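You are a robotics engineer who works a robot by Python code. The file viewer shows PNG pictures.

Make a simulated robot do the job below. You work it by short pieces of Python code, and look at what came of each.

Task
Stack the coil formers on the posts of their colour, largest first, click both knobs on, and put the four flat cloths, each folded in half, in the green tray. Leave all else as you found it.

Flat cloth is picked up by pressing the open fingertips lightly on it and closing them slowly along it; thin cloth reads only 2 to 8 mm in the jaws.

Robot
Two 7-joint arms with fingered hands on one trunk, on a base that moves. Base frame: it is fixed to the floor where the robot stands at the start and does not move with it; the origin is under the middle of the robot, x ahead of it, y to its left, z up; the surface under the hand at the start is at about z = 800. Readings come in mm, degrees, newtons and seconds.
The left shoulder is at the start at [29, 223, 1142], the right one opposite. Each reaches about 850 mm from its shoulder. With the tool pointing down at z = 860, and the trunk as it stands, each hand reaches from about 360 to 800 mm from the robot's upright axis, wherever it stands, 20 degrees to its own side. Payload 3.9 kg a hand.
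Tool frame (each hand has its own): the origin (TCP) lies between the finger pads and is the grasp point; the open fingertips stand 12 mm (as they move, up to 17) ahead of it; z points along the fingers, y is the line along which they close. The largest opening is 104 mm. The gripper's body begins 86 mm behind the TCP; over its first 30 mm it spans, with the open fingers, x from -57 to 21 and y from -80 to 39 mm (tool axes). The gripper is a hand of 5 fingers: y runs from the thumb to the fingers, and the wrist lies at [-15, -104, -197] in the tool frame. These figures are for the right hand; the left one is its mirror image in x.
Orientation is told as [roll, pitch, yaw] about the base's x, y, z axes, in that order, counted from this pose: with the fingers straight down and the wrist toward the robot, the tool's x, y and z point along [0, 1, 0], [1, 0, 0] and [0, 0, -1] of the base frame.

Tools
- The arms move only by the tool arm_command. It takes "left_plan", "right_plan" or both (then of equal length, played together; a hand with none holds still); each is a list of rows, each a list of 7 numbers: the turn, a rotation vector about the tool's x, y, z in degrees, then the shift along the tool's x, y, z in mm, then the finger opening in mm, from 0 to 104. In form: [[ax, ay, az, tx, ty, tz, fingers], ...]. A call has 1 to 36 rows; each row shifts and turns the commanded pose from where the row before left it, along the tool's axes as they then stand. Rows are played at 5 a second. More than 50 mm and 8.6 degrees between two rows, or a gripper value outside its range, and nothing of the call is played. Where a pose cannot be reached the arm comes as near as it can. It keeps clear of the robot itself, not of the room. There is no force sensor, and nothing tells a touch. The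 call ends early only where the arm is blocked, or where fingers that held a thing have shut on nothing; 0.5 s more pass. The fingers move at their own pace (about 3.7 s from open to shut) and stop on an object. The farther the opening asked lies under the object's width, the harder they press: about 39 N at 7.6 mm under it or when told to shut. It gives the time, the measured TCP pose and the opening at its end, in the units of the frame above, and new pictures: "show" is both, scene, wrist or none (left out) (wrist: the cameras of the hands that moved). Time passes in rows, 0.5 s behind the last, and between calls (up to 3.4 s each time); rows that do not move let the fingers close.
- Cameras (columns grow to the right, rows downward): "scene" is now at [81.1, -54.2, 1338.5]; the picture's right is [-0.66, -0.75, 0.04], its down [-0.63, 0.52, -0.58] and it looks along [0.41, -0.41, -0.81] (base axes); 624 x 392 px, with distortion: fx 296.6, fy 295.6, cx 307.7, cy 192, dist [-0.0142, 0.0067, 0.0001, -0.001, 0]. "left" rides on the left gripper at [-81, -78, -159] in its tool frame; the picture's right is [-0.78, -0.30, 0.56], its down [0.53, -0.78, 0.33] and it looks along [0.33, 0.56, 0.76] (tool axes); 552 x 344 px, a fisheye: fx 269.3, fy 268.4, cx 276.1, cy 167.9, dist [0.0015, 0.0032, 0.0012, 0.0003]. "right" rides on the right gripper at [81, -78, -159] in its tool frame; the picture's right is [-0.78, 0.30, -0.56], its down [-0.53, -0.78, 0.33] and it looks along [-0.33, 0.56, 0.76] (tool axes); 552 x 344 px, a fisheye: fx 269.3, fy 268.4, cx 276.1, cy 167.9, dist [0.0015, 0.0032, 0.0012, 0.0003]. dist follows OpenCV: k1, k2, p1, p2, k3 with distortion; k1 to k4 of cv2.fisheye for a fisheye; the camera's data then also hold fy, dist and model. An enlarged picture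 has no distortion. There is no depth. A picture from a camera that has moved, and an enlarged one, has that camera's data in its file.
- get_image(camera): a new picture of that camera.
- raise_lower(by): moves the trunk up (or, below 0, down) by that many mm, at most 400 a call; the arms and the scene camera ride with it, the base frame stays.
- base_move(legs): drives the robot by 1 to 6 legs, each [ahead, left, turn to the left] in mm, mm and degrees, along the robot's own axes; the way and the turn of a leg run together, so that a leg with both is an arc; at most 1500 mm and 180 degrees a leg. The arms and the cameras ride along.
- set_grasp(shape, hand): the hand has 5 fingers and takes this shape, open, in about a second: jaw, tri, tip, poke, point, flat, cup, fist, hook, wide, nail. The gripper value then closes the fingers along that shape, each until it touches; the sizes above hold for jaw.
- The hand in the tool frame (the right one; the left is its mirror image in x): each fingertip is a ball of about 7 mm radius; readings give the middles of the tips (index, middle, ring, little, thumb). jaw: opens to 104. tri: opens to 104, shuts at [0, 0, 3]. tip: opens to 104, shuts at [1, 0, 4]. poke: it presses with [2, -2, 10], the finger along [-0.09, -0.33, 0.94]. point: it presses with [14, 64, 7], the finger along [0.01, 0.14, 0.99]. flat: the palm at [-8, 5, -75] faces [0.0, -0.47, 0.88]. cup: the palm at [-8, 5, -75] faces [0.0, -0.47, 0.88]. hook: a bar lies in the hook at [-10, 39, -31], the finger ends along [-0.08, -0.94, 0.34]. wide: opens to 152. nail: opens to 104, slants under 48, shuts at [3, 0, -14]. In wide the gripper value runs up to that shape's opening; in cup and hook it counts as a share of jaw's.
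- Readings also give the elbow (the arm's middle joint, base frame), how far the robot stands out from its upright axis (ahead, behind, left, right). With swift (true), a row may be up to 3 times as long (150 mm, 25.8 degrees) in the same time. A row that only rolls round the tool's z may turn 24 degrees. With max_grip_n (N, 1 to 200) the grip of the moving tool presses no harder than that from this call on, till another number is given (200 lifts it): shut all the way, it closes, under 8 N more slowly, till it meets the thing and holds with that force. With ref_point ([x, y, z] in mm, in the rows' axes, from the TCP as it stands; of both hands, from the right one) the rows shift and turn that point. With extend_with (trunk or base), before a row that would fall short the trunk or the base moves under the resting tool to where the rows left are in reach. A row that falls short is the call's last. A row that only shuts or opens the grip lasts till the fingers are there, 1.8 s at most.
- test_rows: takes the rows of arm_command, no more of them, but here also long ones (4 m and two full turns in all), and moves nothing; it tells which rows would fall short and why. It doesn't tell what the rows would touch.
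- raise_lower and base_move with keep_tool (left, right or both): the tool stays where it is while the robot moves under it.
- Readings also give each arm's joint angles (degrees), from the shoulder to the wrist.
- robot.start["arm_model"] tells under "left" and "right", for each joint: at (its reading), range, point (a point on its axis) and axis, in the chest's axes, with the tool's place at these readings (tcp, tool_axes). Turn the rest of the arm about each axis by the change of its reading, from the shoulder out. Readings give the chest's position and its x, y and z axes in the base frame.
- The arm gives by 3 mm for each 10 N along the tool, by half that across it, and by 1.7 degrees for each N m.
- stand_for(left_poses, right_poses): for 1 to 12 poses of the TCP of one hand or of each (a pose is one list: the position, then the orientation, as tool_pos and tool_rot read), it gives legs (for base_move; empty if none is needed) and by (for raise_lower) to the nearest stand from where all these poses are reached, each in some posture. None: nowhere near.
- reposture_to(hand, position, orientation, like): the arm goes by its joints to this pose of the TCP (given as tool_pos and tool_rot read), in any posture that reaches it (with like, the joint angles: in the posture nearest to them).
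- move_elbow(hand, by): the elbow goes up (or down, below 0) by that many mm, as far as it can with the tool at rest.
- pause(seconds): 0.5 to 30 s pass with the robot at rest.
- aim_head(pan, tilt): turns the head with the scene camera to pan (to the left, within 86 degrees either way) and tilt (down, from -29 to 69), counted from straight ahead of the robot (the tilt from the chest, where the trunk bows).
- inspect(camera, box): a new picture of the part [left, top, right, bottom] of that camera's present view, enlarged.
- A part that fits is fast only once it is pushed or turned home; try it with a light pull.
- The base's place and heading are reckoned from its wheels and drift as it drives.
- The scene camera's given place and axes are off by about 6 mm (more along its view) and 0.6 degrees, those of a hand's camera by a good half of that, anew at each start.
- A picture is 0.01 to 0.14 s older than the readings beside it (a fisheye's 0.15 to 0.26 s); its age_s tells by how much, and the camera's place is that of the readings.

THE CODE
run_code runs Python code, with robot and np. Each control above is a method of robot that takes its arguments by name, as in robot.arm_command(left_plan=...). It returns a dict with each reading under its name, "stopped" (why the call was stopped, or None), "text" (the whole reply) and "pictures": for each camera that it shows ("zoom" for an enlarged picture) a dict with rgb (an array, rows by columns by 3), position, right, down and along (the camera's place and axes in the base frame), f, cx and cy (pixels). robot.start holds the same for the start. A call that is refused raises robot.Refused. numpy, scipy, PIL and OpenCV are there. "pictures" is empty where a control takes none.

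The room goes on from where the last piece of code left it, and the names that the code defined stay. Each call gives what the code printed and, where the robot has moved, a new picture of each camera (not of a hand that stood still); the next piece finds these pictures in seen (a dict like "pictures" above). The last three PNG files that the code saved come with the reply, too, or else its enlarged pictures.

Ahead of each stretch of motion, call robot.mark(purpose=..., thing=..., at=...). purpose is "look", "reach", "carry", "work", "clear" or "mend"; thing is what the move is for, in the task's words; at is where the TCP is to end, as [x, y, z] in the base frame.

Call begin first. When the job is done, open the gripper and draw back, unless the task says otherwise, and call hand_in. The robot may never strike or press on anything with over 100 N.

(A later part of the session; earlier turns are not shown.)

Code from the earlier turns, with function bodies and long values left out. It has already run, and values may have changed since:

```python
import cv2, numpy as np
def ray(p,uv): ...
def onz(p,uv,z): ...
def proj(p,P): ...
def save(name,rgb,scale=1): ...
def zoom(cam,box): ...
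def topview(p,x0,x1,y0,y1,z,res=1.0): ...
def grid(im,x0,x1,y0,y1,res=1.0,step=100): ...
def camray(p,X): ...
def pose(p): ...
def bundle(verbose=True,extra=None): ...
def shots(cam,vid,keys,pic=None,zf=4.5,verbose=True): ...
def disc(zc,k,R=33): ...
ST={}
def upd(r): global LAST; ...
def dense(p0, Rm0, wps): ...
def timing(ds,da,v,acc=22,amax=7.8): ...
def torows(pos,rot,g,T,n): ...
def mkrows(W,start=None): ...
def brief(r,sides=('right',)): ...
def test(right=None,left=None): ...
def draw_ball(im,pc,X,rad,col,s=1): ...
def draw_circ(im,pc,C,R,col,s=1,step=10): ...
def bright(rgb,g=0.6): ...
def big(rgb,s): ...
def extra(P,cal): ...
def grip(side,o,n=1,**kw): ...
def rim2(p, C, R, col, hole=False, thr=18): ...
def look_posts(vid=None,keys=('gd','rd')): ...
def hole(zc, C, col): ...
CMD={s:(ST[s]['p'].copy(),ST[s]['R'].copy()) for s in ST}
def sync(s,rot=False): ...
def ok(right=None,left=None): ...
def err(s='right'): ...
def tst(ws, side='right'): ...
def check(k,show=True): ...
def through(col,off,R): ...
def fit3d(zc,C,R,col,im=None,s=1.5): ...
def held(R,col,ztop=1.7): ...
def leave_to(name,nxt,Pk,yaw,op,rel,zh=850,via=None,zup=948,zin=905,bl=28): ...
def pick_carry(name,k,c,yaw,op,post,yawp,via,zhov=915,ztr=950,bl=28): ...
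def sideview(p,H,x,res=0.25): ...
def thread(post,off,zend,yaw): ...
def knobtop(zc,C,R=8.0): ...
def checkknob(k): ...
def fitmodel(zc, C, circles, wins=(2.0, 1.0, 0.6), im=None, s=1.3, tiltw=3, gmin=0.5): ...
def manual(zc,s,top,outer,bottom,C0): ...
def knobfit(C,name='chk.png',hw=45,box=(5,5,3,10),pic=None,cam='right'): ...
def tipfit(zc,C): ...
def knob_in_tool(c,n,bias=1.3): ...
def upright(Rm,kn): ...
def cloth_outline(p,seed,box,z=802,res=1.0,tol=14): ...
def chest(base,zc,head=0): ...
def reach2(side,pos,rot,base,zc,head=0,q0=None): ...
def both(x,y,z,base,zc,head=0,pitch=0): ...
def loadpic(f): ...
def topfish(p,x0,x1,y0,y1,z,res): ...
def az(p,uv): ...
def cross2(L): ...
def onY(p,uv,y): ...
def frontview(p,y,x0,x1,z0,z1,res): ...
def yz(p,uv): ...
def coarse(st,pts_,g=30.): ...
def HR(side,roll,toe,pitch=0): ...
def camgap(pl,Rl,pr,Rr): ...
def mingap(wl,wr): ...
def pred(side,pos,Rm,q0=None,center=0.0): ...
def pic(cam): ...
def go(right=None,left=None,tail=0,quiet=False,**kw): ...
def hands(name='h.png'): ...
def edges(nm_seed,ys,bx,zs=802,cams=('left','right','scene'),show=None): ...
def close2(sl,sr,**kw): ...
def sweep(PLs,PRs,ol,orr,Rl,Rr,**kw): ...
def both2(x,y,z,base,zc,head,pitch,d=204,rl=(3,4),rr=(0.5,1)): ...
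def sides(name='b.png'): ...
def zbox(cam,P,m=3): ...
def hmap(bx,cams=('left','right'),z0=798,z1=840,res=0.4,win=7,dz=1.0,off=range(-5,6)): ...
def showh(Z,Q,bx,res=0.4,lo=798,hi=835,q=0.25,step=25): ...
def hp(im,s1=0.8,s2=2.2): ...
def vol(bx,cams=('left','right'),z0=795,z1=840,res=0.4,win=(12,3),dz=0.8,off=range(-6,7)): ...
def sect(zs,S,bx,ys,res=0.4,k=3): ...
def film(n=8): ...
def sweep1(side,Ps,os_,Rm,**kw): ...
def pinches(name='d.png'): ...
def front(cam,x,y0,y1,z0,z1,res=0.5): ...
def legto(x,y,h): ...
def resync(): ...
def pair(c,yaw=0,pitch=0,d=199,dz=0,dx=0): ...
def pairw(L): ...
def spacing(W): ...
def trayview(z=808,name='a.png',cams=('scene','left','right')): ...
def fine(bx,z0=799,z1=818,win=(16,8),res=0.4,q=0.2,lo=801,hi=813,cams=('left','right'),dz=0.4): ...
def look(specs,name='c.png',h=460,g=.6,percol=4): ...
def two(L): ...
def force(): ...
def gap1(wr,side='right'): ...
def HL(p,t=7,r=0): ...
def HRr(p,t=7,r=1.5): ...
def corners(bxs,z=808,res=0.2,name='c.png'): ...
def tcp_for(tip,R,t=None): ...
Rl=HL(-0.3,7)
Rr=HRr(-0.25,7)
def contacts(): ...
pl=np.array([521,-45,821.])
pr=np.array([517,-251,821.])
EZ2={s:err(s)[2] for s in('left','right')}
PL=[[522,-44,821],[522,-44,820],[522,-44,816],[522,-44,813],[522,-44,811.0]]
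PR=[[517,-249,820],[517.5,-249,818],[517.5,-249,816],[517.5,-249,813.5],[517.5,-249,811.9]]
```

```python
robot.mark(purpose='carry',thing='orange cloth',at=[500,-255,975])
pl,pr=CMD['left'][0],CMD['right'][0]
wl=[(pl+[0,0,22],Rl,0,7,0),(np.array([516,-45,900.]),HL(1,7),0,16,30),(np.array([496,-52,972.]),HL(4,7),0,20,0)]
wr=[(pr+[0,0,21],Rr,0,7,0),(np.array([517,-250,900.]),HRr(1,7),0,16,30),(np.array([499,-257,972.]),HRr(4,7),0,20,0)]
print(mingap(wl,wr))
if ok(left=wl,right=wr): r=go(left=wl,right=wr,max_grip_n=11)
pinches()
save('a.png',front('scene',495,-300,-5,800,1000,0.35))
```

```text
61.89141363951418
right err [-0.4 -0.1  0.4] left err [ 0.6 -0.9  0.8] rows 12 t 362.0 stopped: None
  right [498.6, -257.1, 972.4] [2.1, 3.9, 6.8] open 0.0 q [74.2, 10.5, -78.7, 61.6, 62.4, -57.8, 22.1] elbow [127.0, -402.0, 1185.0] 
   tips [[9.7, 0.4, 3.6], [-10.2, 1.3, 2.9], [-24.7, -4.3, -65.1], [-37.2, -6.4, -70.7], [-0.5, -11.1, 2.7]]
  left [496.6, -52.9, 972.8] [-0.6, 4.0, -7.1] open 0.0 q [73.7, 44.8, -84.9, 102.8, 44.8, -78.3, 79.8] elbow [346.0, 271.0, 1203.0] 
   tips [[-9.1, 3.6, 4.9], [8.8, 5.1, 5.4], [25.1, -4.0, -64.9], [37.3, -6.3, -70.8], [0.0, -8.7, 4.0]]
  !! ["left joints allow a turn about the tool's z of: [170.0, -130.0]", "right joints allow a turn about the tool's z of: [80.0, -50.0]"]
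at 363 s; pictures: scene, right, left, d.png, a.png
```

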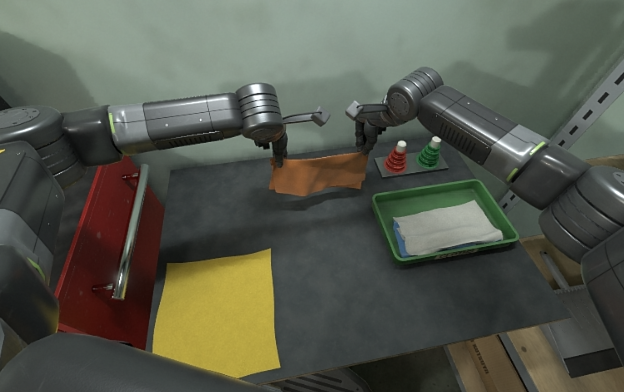

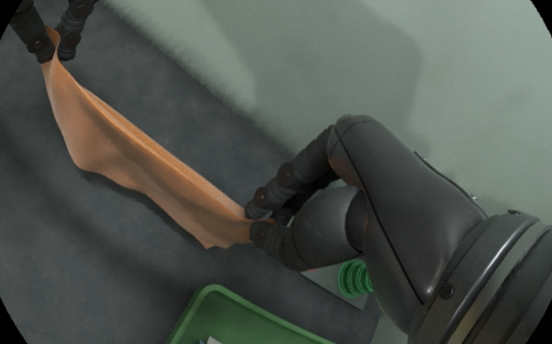

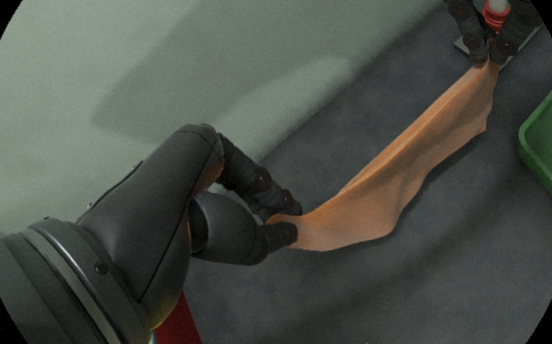

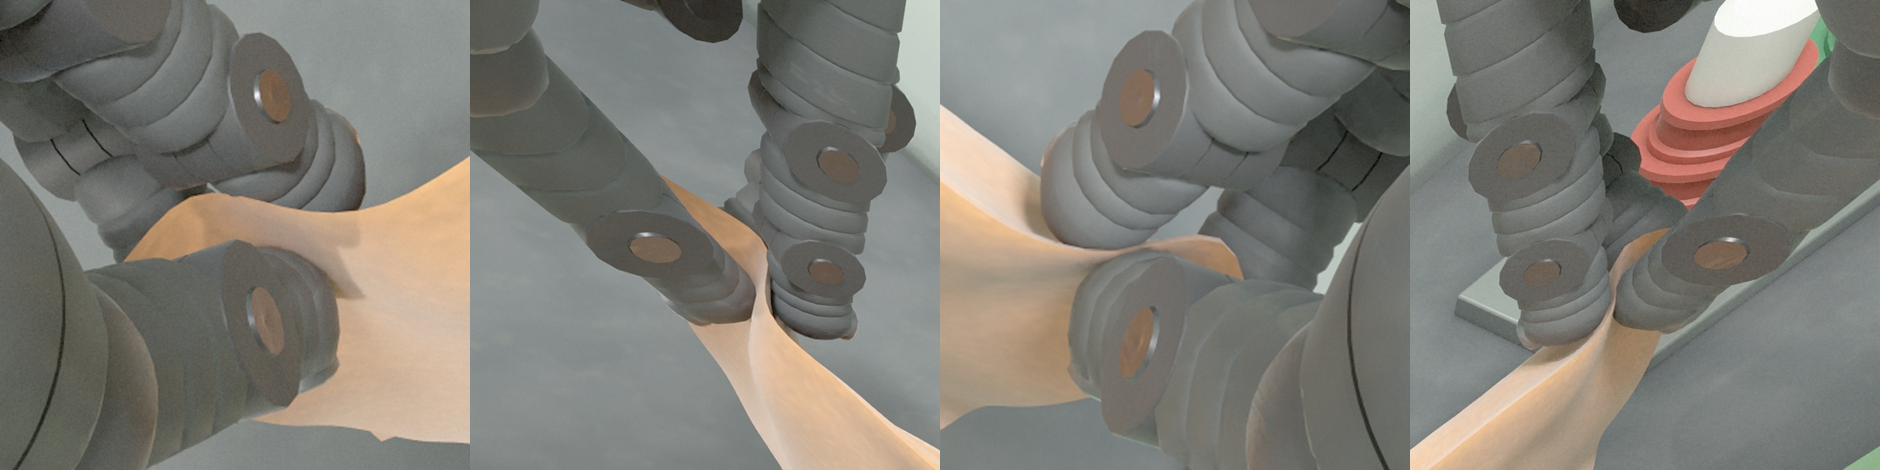

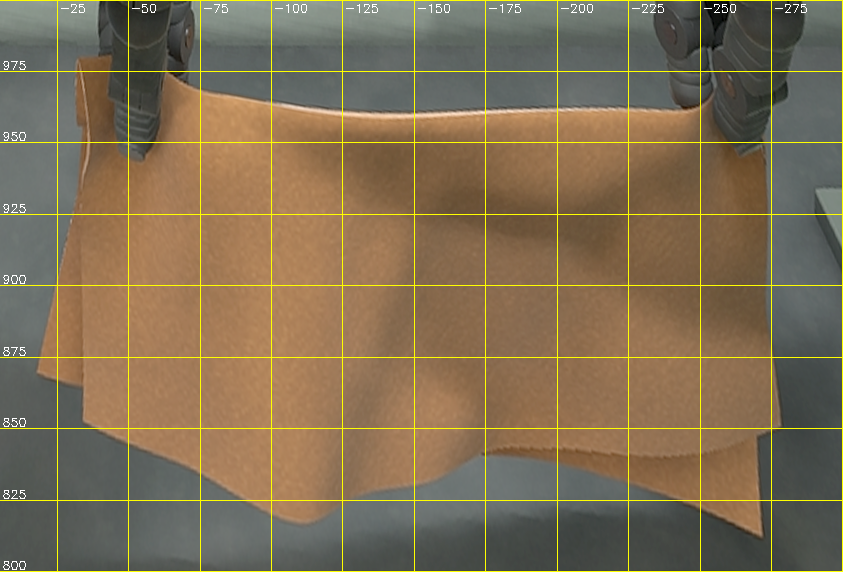

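```python
ZZ={}
ZZ['sl']=zbox('scene',[[470,-5,830],[530,-70,1000],[470,-70,830],[530,-5,1000]])
ZZ['sr']=zbox('scene',[[470,-230,810],[530,-290,1000],[470,-290,810],[530,-230,1000]])
ZZ['rl']=zbox('right',[[465,-10,840],[540,-90,990],[465,-90,840],[540,-10,990]])
ZZ['lr']=zbox('left',[[465,-220,820],[540,-290,990],[465,-290,820],[540,-220,990]])
for k,z in ZZ.items():print(k,np.asarray(z['rgb']).shape)
def tile(keys,name):
    H=max(np.asarray(ZZ[k]['rgb']).shape[0] for k in keys);ims=[];x=0
    for k in keys:
        im=bright(ZZ[k]['rgb'],.8);ims.append(np.pad(im,((0,H-im.shape[0]),(0,0),(0,0))));print(k,'x0',x);x+=im.shape[1]
    save(name,np.hstack(ims))
tile(['sl','sr'],'a.png');tile(['rl','lr'],'b.png')
```

```text
sl (388, 624, 3)
sr (388, 624, 3)
rl (552, 552, 3)
lr (552, 552, 3)
sl x0 0
sr x0 624
rl x0 0
lr x0 552
at 363 s; pictures: a.png, b.png
```

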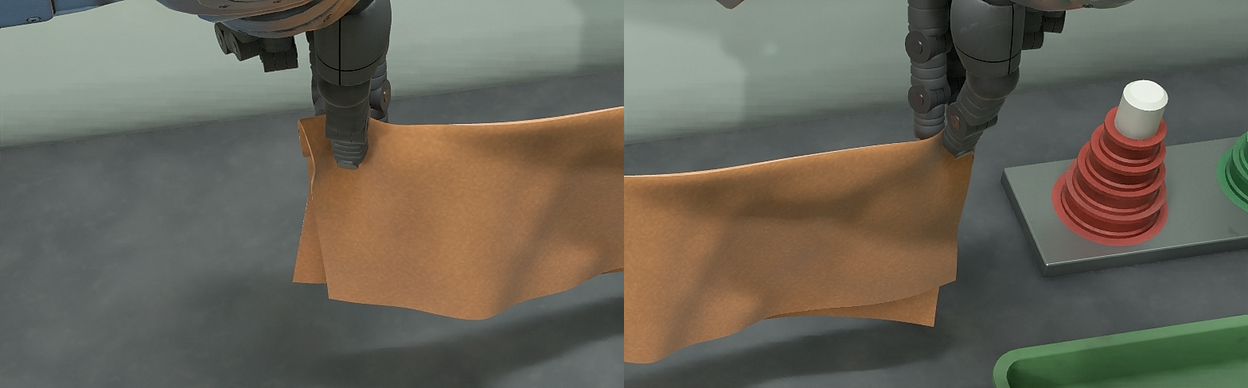

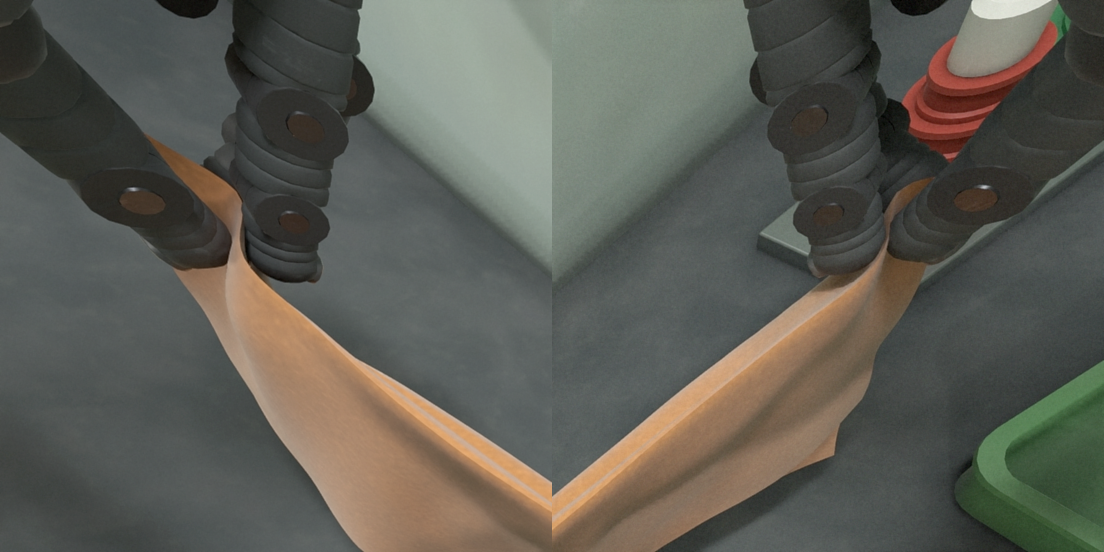

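```python
def tri2(pa,ua,pb,ub):
    A=np.zeros((3,3));b=np.zeros(3);L=[]
    for p,u in((pa,ua),(pb,ub)):
        d=ray(p,np.array(u,float)).reshape(3);d=d/np.linalg.norm(d);M=np.eye(3)-np.outer(d,d);A+=M;b+=M@np.array(p['position']);L.append((M,np.array(p['position'])))
    X=np.linalg.solve(A,b);return X,np.linalg.norm(L[0][0]@(X-L[0][1]))*2
print('far right',tri2(ZZ['sr'],(310,326),ZZ['lr'],(283,456)))
print('near right',tri2(ZZ['sr'],(331,280),ZZ['lr'],(318,385)),tri2(ZZ['sr'],(331,280),ZZ['lr'],(323,352)))
for k,u in(('sl',(329,298)),('sl',(293,281)),('sr',(331,280))):
    print(k,[onz(ZZ[k],np.array(u,float),z).round() for z in(850,860,870,880)])
a=zbox('left',[[460,-10,850],[530,-130,880],[460,-130,850],[530,-10,960]]);b=zbox('right',[[460,-200,830],[530,-290,880],[460,-290,830],[530,-200,960]])
ims=[]
for z,ks in((a,(('sl',(329,298)),('sl',(293,281)))),(b,(('sr',(331,280)),('sr',(310,326))))):
    im=bright(z['rgb'],.7).copy()
    for k,u in ks:
        for h in range(830,900,10):
            uv=proj(z,onz(ZZ[k],np.array(u,float),h));cv2.circle(im,tuple(int(v) for v in uv),2,(0,255,0),-1);cv2.putText(im,str(h),(int(uv[0])+3,int(uv[1])),0,.35,(255,255,0))
    ims.append(im)
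save('a.png',np.hstack(ims),1.5)
```

```text
far right (array([ 478.2, -263.3,  834.9]), np.float64(1.102812120376913))
near right (array([ 486.7, -275.9,  863.6]), np.float64(5.285311281190867)) (array([ 494.4, -283.2,  859.8]), np.float64(17.266973803901717))
sl [array([497., -34., 850.]), array([489., -34., 860.]), array([481., -34., 870.]), array([473., -34., 880.])]
sl [array([511., -18., 850.]), array([503., -18., 860.]), array([495., -18., 870.]), array([487., -18., 880.])]
sr [array([ 496., -279.,  850.]), array([ 488., -275.,  860.]), array([ 480., -271.,  870.]), array([ 472., -267.,  880.])]
at 363 s; pictures: a.png
```

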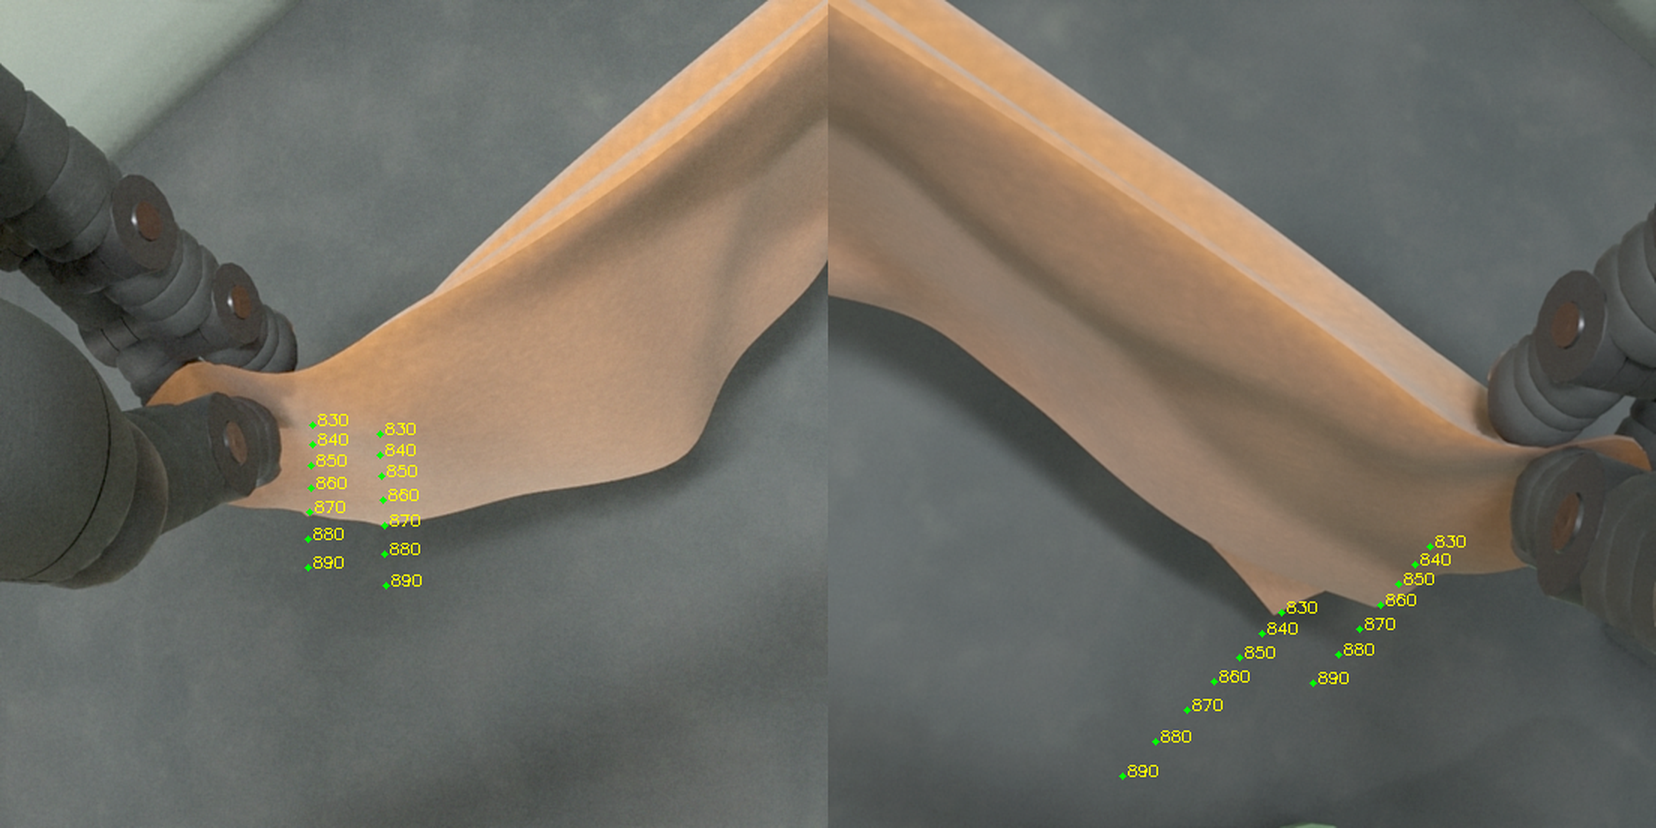

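```python
def W2(x,y,z,p,dz=0,dx=0,d=205):
    return (np.array([x-dx/2,y+d/2,z-dz/2],float),HL(p,7)),(np.array([x+dx/2,y-d/2,z+dz/2],float),HRr(p,7))
L=[(*W2(455,-195,998,5,8,3),0,28,40),(*W2(300,-395,998,8,16,3),0,36,50),(*W2(258,-436,985,9,16,3),0,22,20),(*W2(262,-437,955,10,16,3),0,14,0)]
W=two(L);print(mingap(W['left'],W['right']),ok(**W))
for s in('left','right'):
    q=None
    for w in W[s]+[W2(295,-437,920,12,16,3)[s=='right'],W2(401,-437,834,15,0,5)[s=='right'],W2(428,-437,885,15,0,5)[s=='right']]:
        q,e,P=pred(s,w[0],w[1],q);print(s,w[0],q.round(),round(e,2),P[3].round())
```

```text
61.96802785753514 True
left [453.5 -92.5 994. ] [ 76.  39. -84. 107.  46. -87.  86.] 0.0 [ 359.  238. 1203.]
left [ 298.5 -292.5  990. ] [  75.   -1.  -86.   89.   46. -100.  102.] 0.0 [ 323.   22. 1184.]
left [ 256.5 -333.5  977. ] [  73.  -10.  -87.   81.   45. -100.  104.] 0.0 [ 292.  -22. 1177.]
left [ 260.5 -334.5  947. ] [ 71. -10. -89.  78.  44. -96. 104.] 0.0 [ 289.  -19. 1163.]
left [ 293.5 -334.5  912. ] [ 69.  -8. -90.  71.  44. -89.  99.] 0.0 [ 290.  -10. 1151.]
left [ 398.5 -334.5  834. ] [ 65. -13. -89.  37.  47. -67.  78.] 0.0 [ 266.  -29. 1136.]
left [ 425.5 -334.5  885. ] [ 70. -11. -86.  38.  50. -71.  74.] 0.0 [ 282.  -26. 1162.]
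right [ 456.5 -297.5 1002. ] [ 75.  21. -77.  75.  65. -62.  23.] 0.0 [  94. -451. 1196.]
right [ 301.5 -497.5 1006. ] [ 71.  56. -72.  90.  82. -62.   1.] 0.0 [ -74. -550. 1212.]
right [ 259.5 -538.5  993. ] [ 68.  63. -72.  89.  86. -61.  -7.] 0.0 [-113. -556. 1215.]
right [ 263.5 -539.5  963. ] [ 66.  61. -73.  86.  85. -58.  -8.] 0.0 [-104. -553. 1204.]
right [ 296.5 -539.5  928. ] [ 66.  52. -74.  75.  84. -58. -11.] 0.0 [ -60. -541. 1187.]
right [ 403.5 -539.5  834. ] [ 69.  10. -73.   2.  97. -56. -48.] 11.02 [ 122. -396. 1158.]
right [ 430.5 -539.5  885. ] [ 74.   9. -77.   2.  98. -60. -45.] 16.95 [ 133. -394. 1184.]
at 363 s; pictures: scene
```

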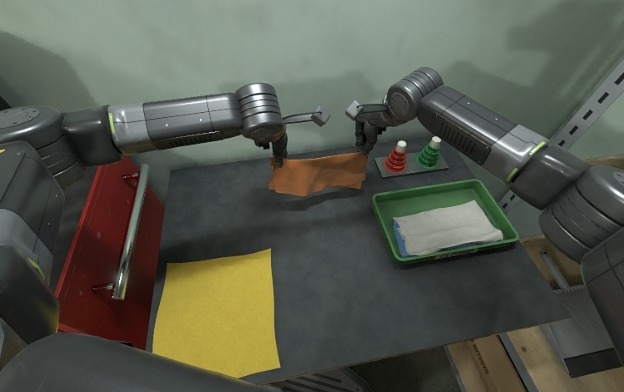

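```python
for x,z,p in((403,834,6),(403,834,8),(403,834,10),(412,845,6),(425,865,4),(430,890,2)):
    q,e,P=pred('right',[x,-539.5,z],HRr(p,7),np.array([66,52,-74,75,84,-58,-11.]));print(x,z,p,q.round(),round(e,2),P[3].round())
```

```text
403 834 6 [ 63.  25. -70.  31.  92. -47. -37.] 0.0 [  59. -458. 1136.]
403 834 8 [ 64.  23. -70.  27.  92. -49. -38.] 0.0 [  70. -449. 1140.]
403 834 10 [ 65.  20. -70.  21.  92. -51. -40.] 0.0 [  84. -438. 1144.]
412 845 6 [ 64.  24. -70.  29.  92. -48. -38.] 0.0 [  68. -453. 1142.]
425 865 4 [ 65.  24. -69.  30.  91. -48. -37.] 0.0 [  70. -455. 1149.]
430 890 2 [ 66.  27. -69.  37.  90. -48. -33.] 0.0 [  58. -469. 1156.]
at 363 s; pictures: none, as the robot has not moved
```

```python
robot.mark(purpose='carry',thing='orange cloth',at=[264,-540,963])
r=go(**W,max_grip_n=11)
pinches()
save('a.png',np.vstack([front('scene',255,-590,-280,790,1000,0.4)]))
```

```text
right err [-1.1 -0.1  0.8] left err [-0.1 -0.8  0.5] rows 15 t 367.5 stopped: None
  right [262.4, -539.6, 963.8] [2.8, 10.0, 7.0] open 0.0 q [66.6, 60.4, -73.1, 86.9, 84.4, -59.1, -6.7] elbow [-105.0, -554.0, 1204.0] 
   tips [[9.7, 0.4, 3.6], [-10.2, 1.3, 2.9], [-24.7, -4.3, -65.1], [-37.2, -6.4, -70.7], [-0.5, -11.1, 2.7]]
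  left [260.4, -335.3, 947.5] [-1.5, 10.0, -7.2] open 0.0 q [72.7, -8.5, -90.7, 79.3, 46.4, -94.4, 105.2] elbow [292.0, -17.0, 1174.0] 
   tips [[-9.9, 2.8, 3.9], [8.8, 5.1, 5.4], [25.1, -4.0, -64.9], [37.3, -6.3, -70.8], [0.0, -8.7, 4.0]]
  !! ["left joints allow a turn about the tool's z of: [160.0, -40.0]", "right joints allow a turn about the tool's z of: [180.0, -90.0]"]
at 368 s; pictures: scene, right, left, d.png, a.png
```

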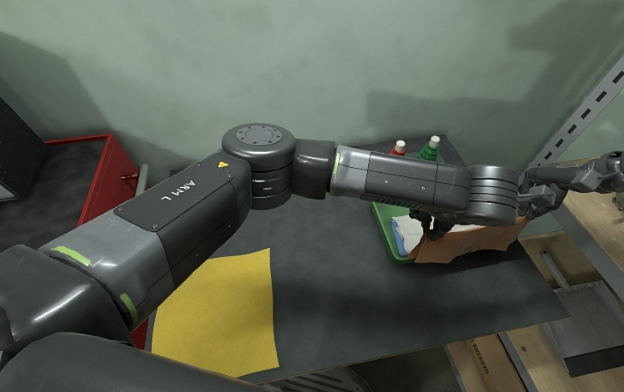

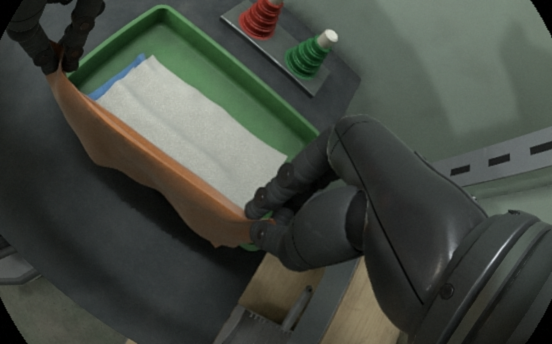

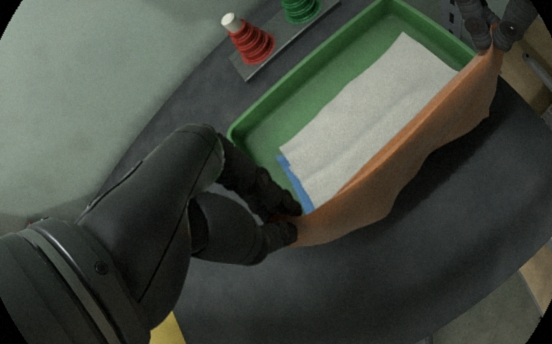

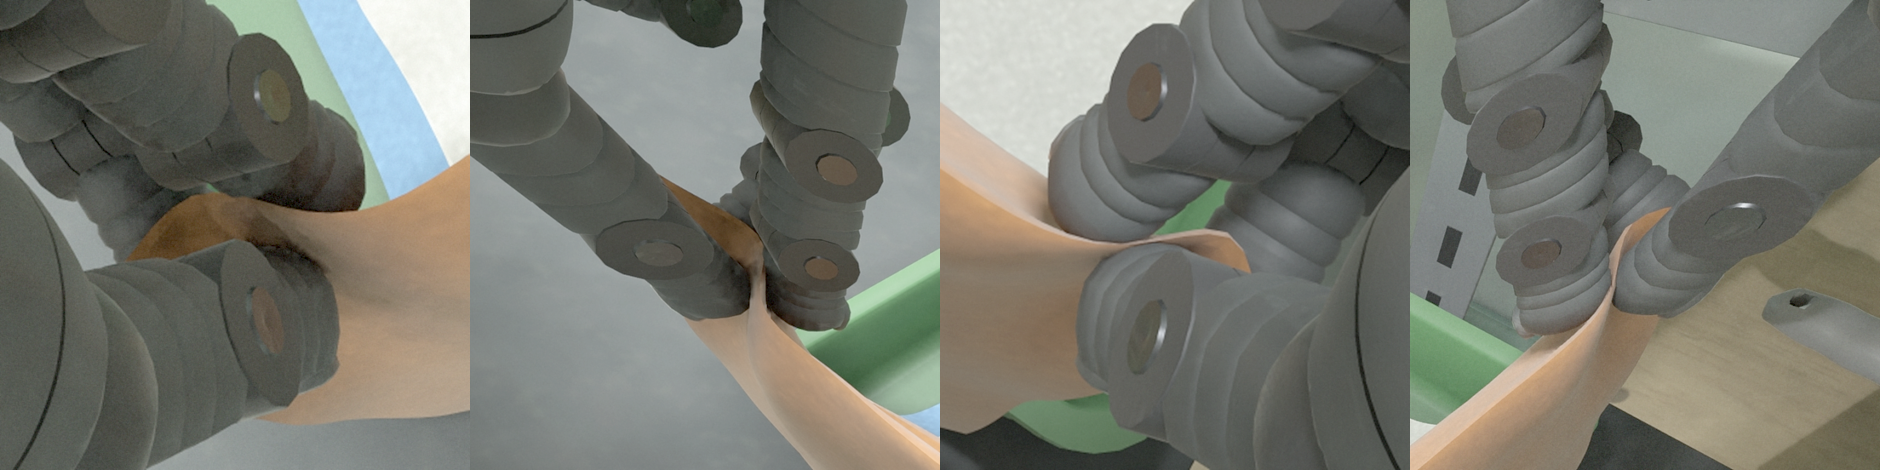

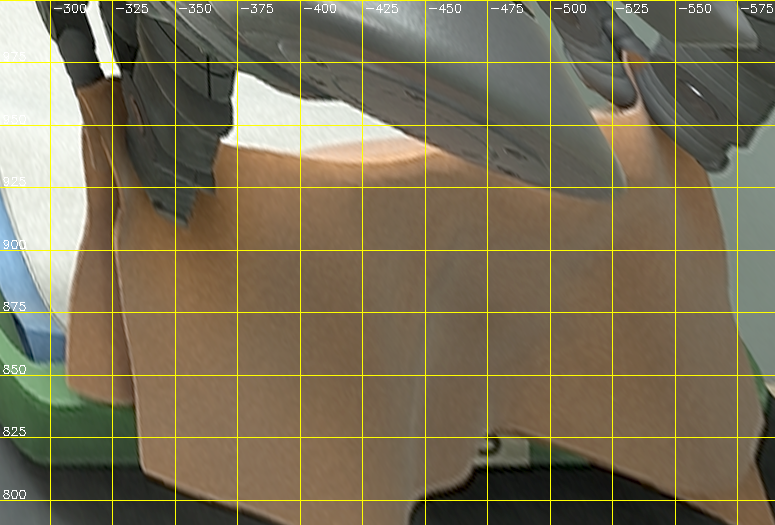

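```python
robot.mark(purpose='work',thing='orange cloth',at=[403,-540,834])
L=[(*W2(300,-437,921,10,14,3),0,14,20),(*W2(368,-437,858,9,6,5),0,14,20),(*W2(402,-437,835,8,0,6),0,10,0)]
W=two(L);print(mingap(W['left'],W['right']))
if ok(**W): r=go(**W,max_grip_n=11)
trayview(812)
```

```text
62.204353584916596
right err [-0.8 -0.2  0.6] left err [ 0.3 -0.2  0.3] rows 16 t 372.3 stopped: None
  right [404.2, -539.7, 835.6] [2.1, 8.0, 7.0] open 0.0 q [63.6, 23.4, -69.1, 29.4, 88.2, -49.5, -35.2] elbow [65.0, -453.0, 1139.0] 
   tips [[9.7, 0.4, 3.6], [-10.2, 1.3, 2.9], [-24.7, -4.3, -65.1], [-37.2, -6.4, -70.7], [-0.5, -11.1, 2.7]]
  left [399.3, -334.7, 835.3] [-0.9, 7.8, -7.1] open 0.0 q [66.0, -10.5, -94.8, 45.2, 42.2, -68.2, 87.1] elbow [272.0, -20.0, 1138.0] 
   tips [[-9.9, 2.8, 3.9], [8.8, 5.1, 5.4], [25.1, -4.0, -64.9], [37.3, -6.3, -70.8], [0.0, -8.7, 4.0]]
  !! ["left joints allow a turn about the tool's z of: [90.0, -10.0]", "right joints allow a turn about the tool's z of: [90.0, 0.0]"]
at 372 s; pictures: scene, right, left, a.png
```

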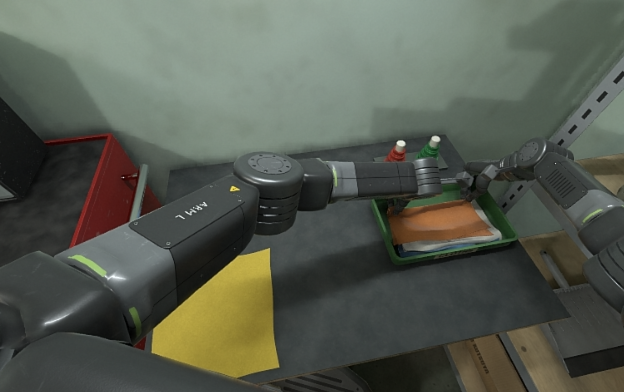

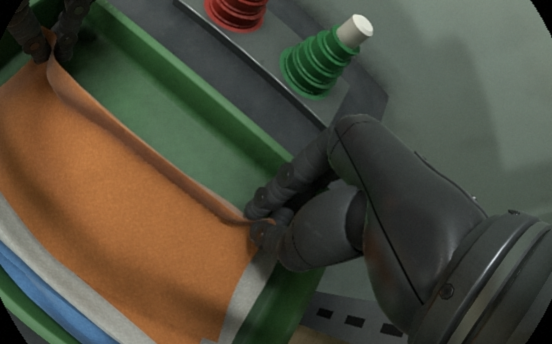

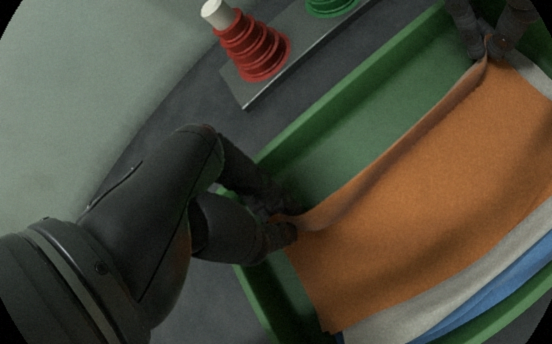

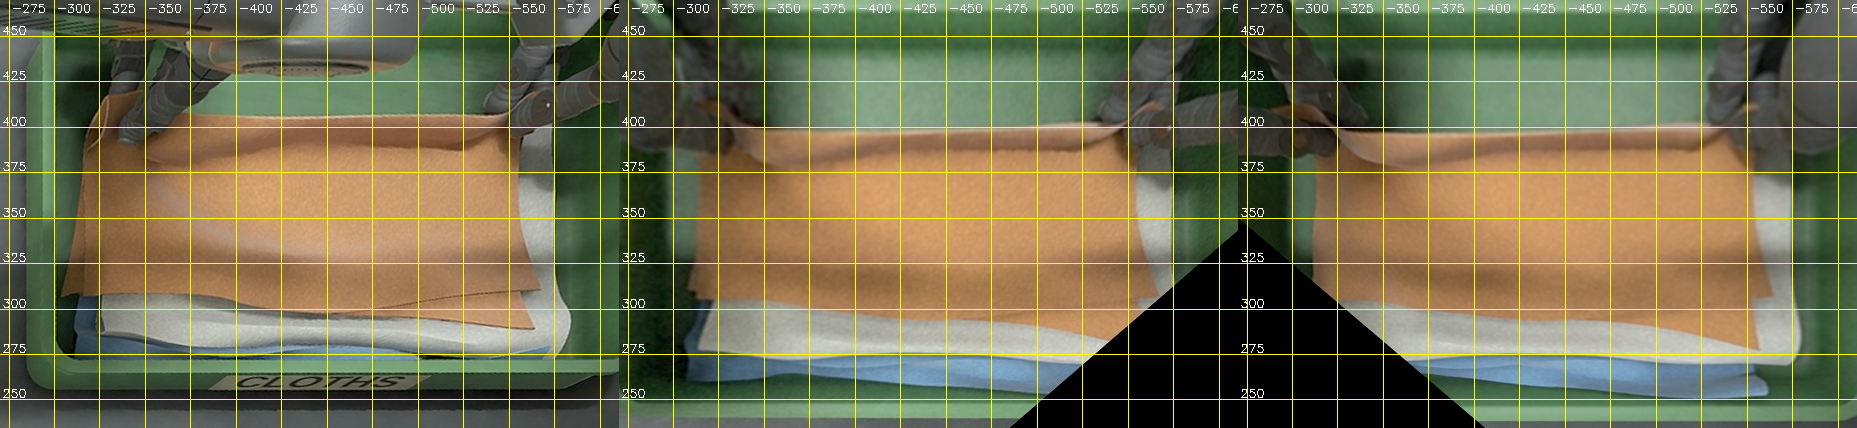

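```python
robot.mark(purpose='clear',thing='orange cloth',at=[400,-520,915])
pl,pr=CMD['left'][0].copy(),CMD['right'][0].copy()
dl=[[1,0,0],[3,0,-1],[5,0,-1],[7,0,1],[13,0,11],[22,0,27],[24,2,50],[15,10,70],[-5,22,82]]
dr=[[0,0,0],[1,0,-1],[1,0,-1],[2,0,1],[7,0,11],[16,0,27],[18,2,50],[10,10,70],[-8,22,82]]
os_=[8,14,20,25,26,28,32,36,42];ps=[8,8,8,8,7,5,4,3,3]
r=sweep([pl+d for d in dl],[pr+d for d in dr],os_,os_,[HL(p,7) for p in ps],[HRr(p,7) for p in ps])
trayview(812)
```

```text
t 374.8 stopped: None
  left [394.4, -312.7, 916.9] [-0.4, 2.9, -7.1] open 40.7 q [73.7, -1.6, -94.6, 68.5, 41.4, -81.2, 95.1] elbow [314.0, 16.0, 1176.0] 
   tips [[-9.5, 28.3, 4.5], [8.1, 28.3, 3.5], [24.9, -7.6, -55.0], [35.3, -8.0, -62.2], [0.4, -29.0, 3.1]]
  right [396.0, -516.7, 917.5] [1.7, 2.7, 7.0] open 39.3 q [66.6, 38.6, -73.9, 61.1, 82.9, -48.8, -13.7] elbow [5.0, -510.0, 1168.0] 
   tips [[8.5, 28.5, 4.5], [-9.3, 27.2, 4.3], [-24.6, -6.9, -55.4], [-36.8, -8.9, -62.2], [0.2, -27.7, 2.8]]
  !! ["left joints allow a turn about the tool's z of: [120.0, -40.0]", "right joints allow a turn about the tool's z of: [120.0, -40.0]"]
err [ 0.4 -0.2 -0.1] [-1.   0.8  0.5]
at 375 s; pictures: scene, right, left, a.png
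```

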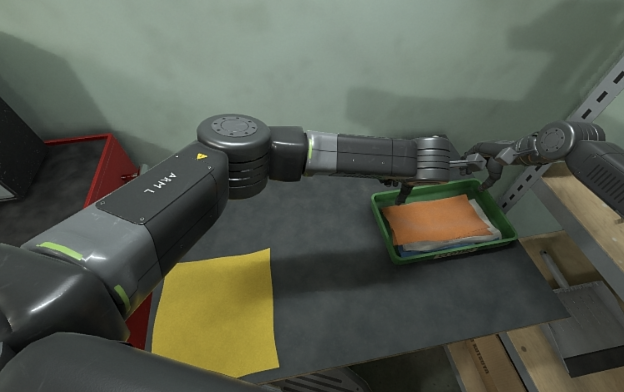

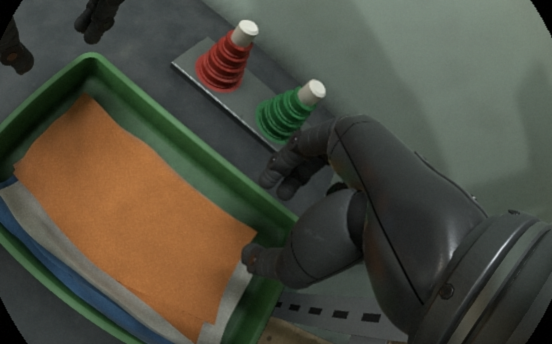

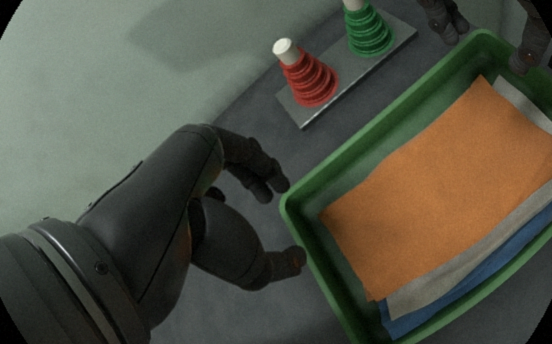

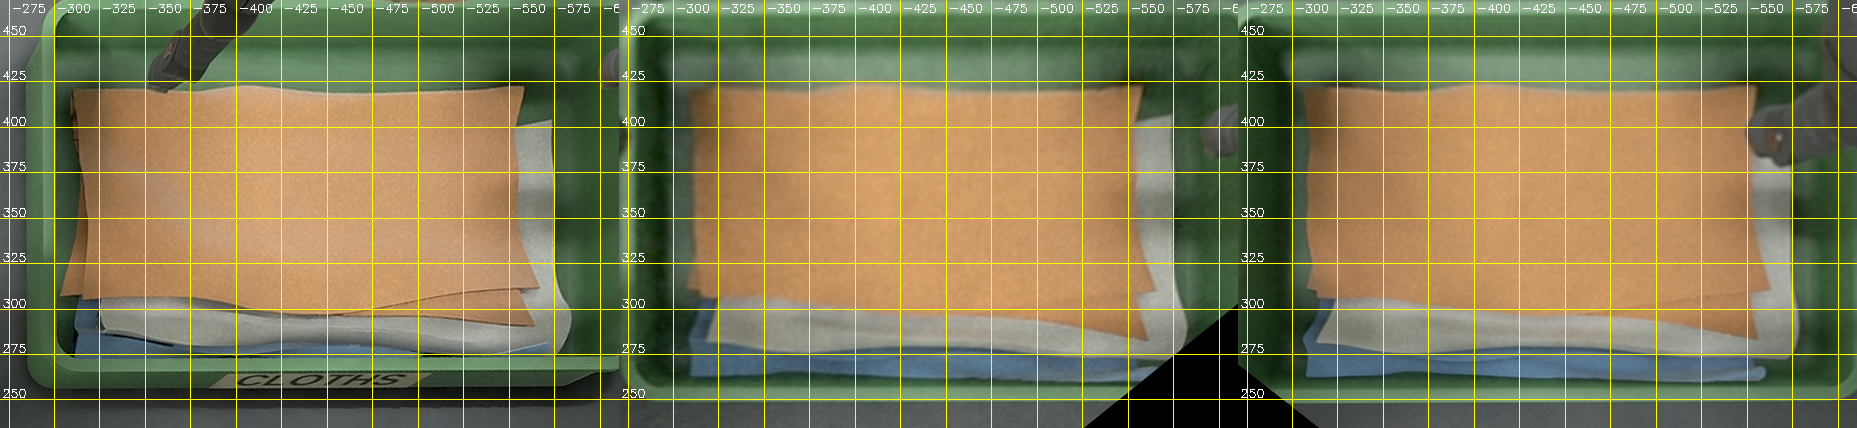

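```python
z=zbox('scene',[[255,-290,805],[430,-290,805],[255,-350,835],[430,-350,835]],2);save('b.png',bright(z['rgb'],.6),2.4)
bx=(250,440,-580,-300)
zs,S,o=vol(bx,('left','right'),798,845);print(o)
ims=sect(zs,S,bx,[-332,-350,-380,-430,-490,-540],k=2.5)
save('a.png',np.vstack([np.hstack(ims[i:i+2]) for i in range(0,6,2)]))
```

```text
0
at 375 s; pictures: b.png, a.png
```

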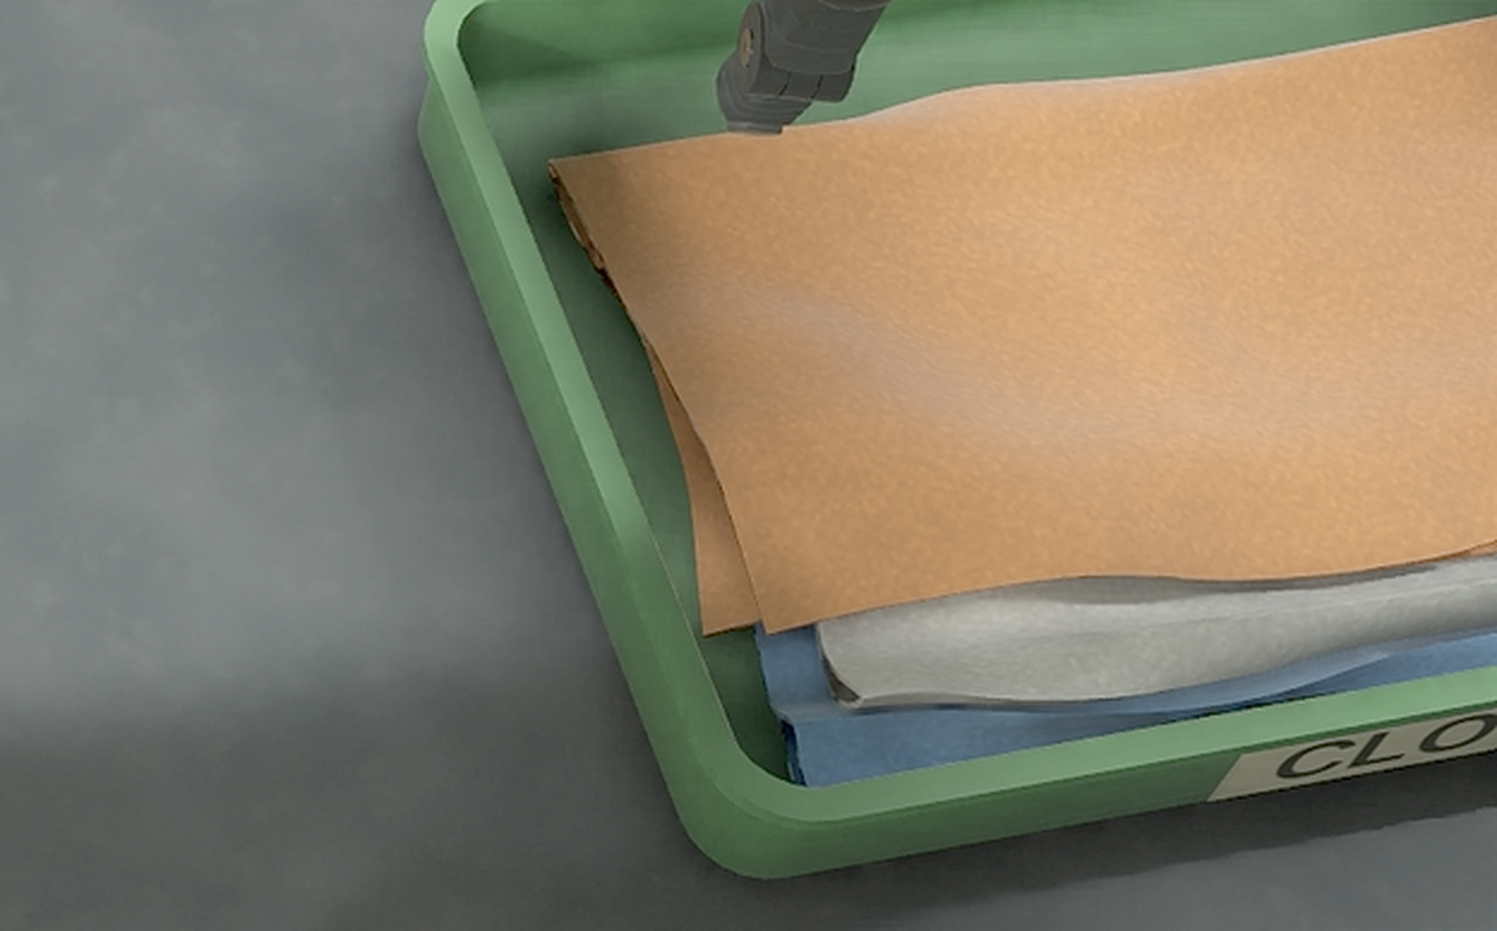

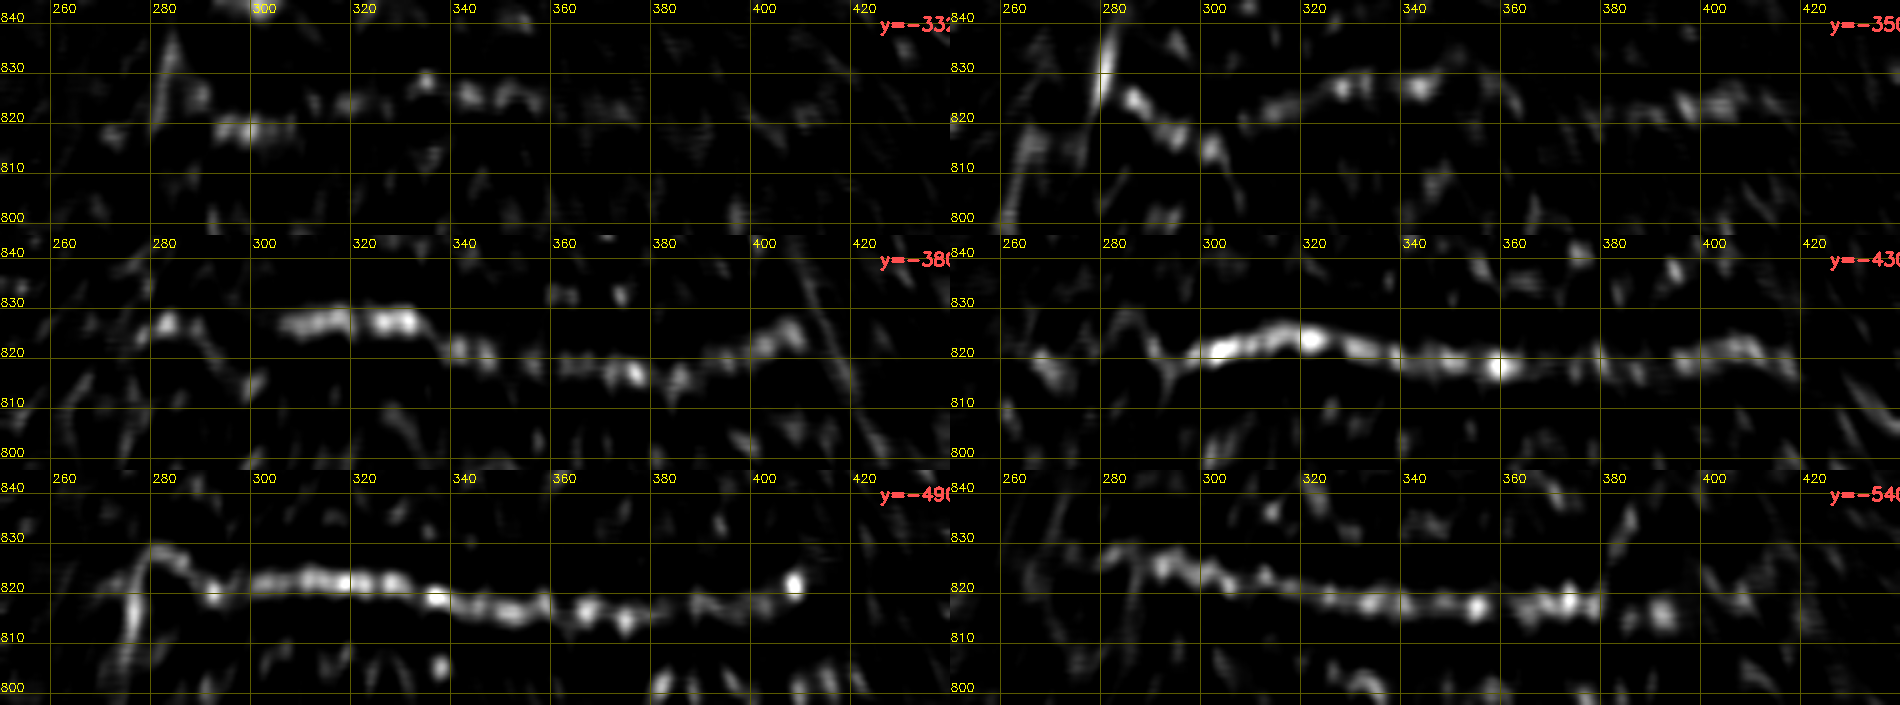

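```python
p=pic('scene')
bx=(60,420,-40,400)
save('a.png',grid(bright(topview(zbox('scene',[[x,y,802] for x in bx[:2] for y in bx[2:]]),*bx,802,0.6),.75),*bx,0.6,50))
for base,head in(((-60,-27),0),((-85,-5),0),((-110,-5),0),((-85,-27),10),((-60,-27),15),((-85,-27),20),((-60,-27),25),((-110,-27),10)):
    out=[]
    for (x,y,z,pt) in((229,121,812,0),(229,121,900,2),(250,100,990,6)):
        l,r_=both2(x,y,z,base,1269,head,pt,188,(0,10),(1.5,10))
        out.append('L%3.0f R%3.0f'%(l[0],r_[0])+' elL'+str(np.round(l[2]))+' elR'+str(np.round(r_[2])))
    print(base,head,*out,sep='\n    ')
print([l for l in LAST['text'].split('\n') if 'stands out' in l or 'head' in l])
```

```text
(-60, -27)
    0
    L 17 R 29 elL[ -28.  486. 1113.] elR[  73. -307.  971.]
    L  4 R 14 elL[ -16.  504. 1157.] elR[ 161. -304. 1025.]
    L  0 R 17 elL[  37.  497. 1165.] elR[ 261. -321. 1197.]
(-85, -5)
    0
    L 20 R 32 elL[ -36.  490. 1088.] elR[  65. -306.  984.]
    L  7 R 18 elL[ -18.  508. 1123.] elR[ 144. -308. 1040.]
    L  5 R 18 elL[  48.  501. 1152.] elR[ 225. -330. 1187.]
(-110, -5)
    0
    L 23 R 34 elL[ -48.  484. 1081.] elR[  58. -305.  993.]
    L 12 R 22 elL[ -29.  502. 1116.] elR[ 130. -310. 1051.]
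    L  9 R 22 elL[  35.  494. 1150.] elR[ 197. -334. 1182.]
(-85, -27)
    10
    L 26 R 27 elL[ -85.  454. 1069.] elR[ 102. -312.  981.]
    L 15 R 13 elL[ -67.  474. 1101.] elR[ 188. -303. 1038.]
    L 12 R 14 elL[   5.  475. 1143.] elR[ 275. -317. 1197.]
(-60, -27)
    15
    L 25 R 24 elL[ -95.  446. 1061.] elR[ 120. -312.  971.]
    L 14 R  7 elL[ -74.  467. 1092.] elR[ 210. -293. 1018.]
    L 11 R  8 elL[   3.  473. 1140.] elR[ 324. -293. 1208.]
(-85, -27)
    20
    L 32 R 24 elL[-115.  424. 1045.] elR[ 136. -313.  982.]
    L 22 R  9 elL[ -92.  447. 1077.] elR[ 222. -295. 1037.]
    L 20 R  8 elL[ -18.  456. 1137.] elR[ 314. -299. 1201.]
(-60, -27)
    25
    L 32 R 21 elL[-122.  415. 1040.] elR[ 150. -311.  973.]
    L 21 R  3 elL[ -98.  439. 1072.] elR[ 237. -283. 1012.]
    L 19 R  2 elL[ -21.  453. 1136.] elR[ 362. -266. 1212.]
(-110, -27)
    10
    L 30 R 29 elL[ -93.  447. 1063.] elR[  97. -312.  991.]
    L 19 R 17 elL[ -74.  466. 1095.] elR[ 174. -308. 1052.]
    L 18 R 18 elL[  -5.  467. 1142.] elR[ 246. -326. 1191.]
['robot x, y, heading: [-59.7, -27.2, -24.4]', 'stands out: [680.0, 310.0, 280.0, 480.0]', 'head pan, tilt: [13.9, 52.0]']
at 375 s; pictures: a.png
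```

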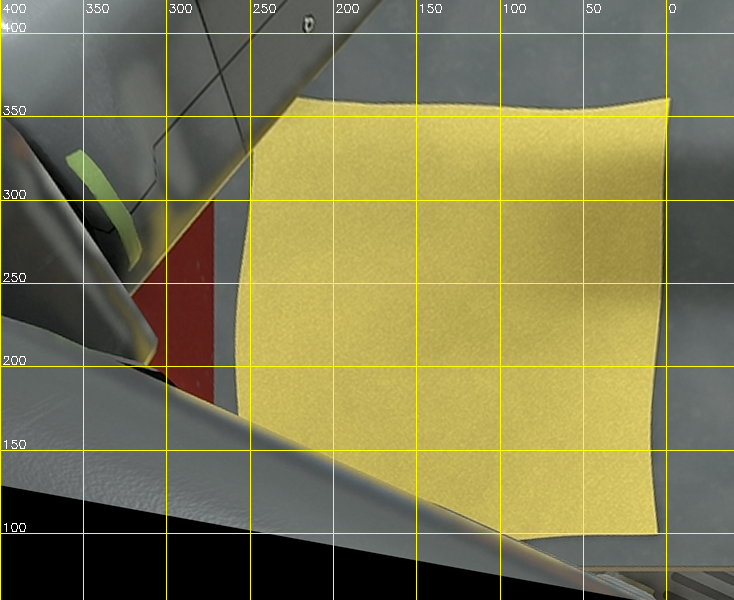

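```python
robot.mark(purpose='reach',thing='yellow cloth',at=[229,27,821])
r=upd(robot.base_move(legs=[legto(-100,-10,0)]));resync();brief(r,['left','right']);print(r['robot x, y, heading'])
bx=(60,420,-40,400)
save('a.png',grid(bright(topview(zbox('scene',[[x,y,802] for x in bx[:2] for y in bx[2:]]),*bx,802,0.6),.75),*bx,0.6,50))
save('b.png',bright(zoom('scene',[0,60,330,392])['rgb'],.7),1.6)
```

```text
t 376.6 stopped: None
  left [430.5, -90.5, 916.9] [-0.4, 3.0, 16.5] open 40.7 q [73.7, -1.7, -94.6, 68.6, 41.5, -81.3, 95.1] elbow [226.0, 179.0, 1176.0] 
   tips [[-9.5, 28.3, 4.5], [8.1, 28.3, 3.5], [24.9, -7.6, -55.0], [35.3, -8.0, -62.2], [0.4, -29.0, 3.1]]
  right [514.8, -276.3, 917.3] [1.7, 2.7, 30.6] open 39.5 q [66.6, 38.6, -73.9, 61.0, 83.0, -48.8, -13.9] elbow [153.0, -426.0, 1168.0] 
   tips [[8.5, 28.5, 4.5], [-9.3, 27.2, 4.3], [-24.6, -6.9, -55.4], [-36.8, -8.9, -62.2], [0.2, -27.7, 2.8]]
[-98.7, -9.0, -0.6]
at 377 s; pictures: scene, right, left, a.png, b.png
```

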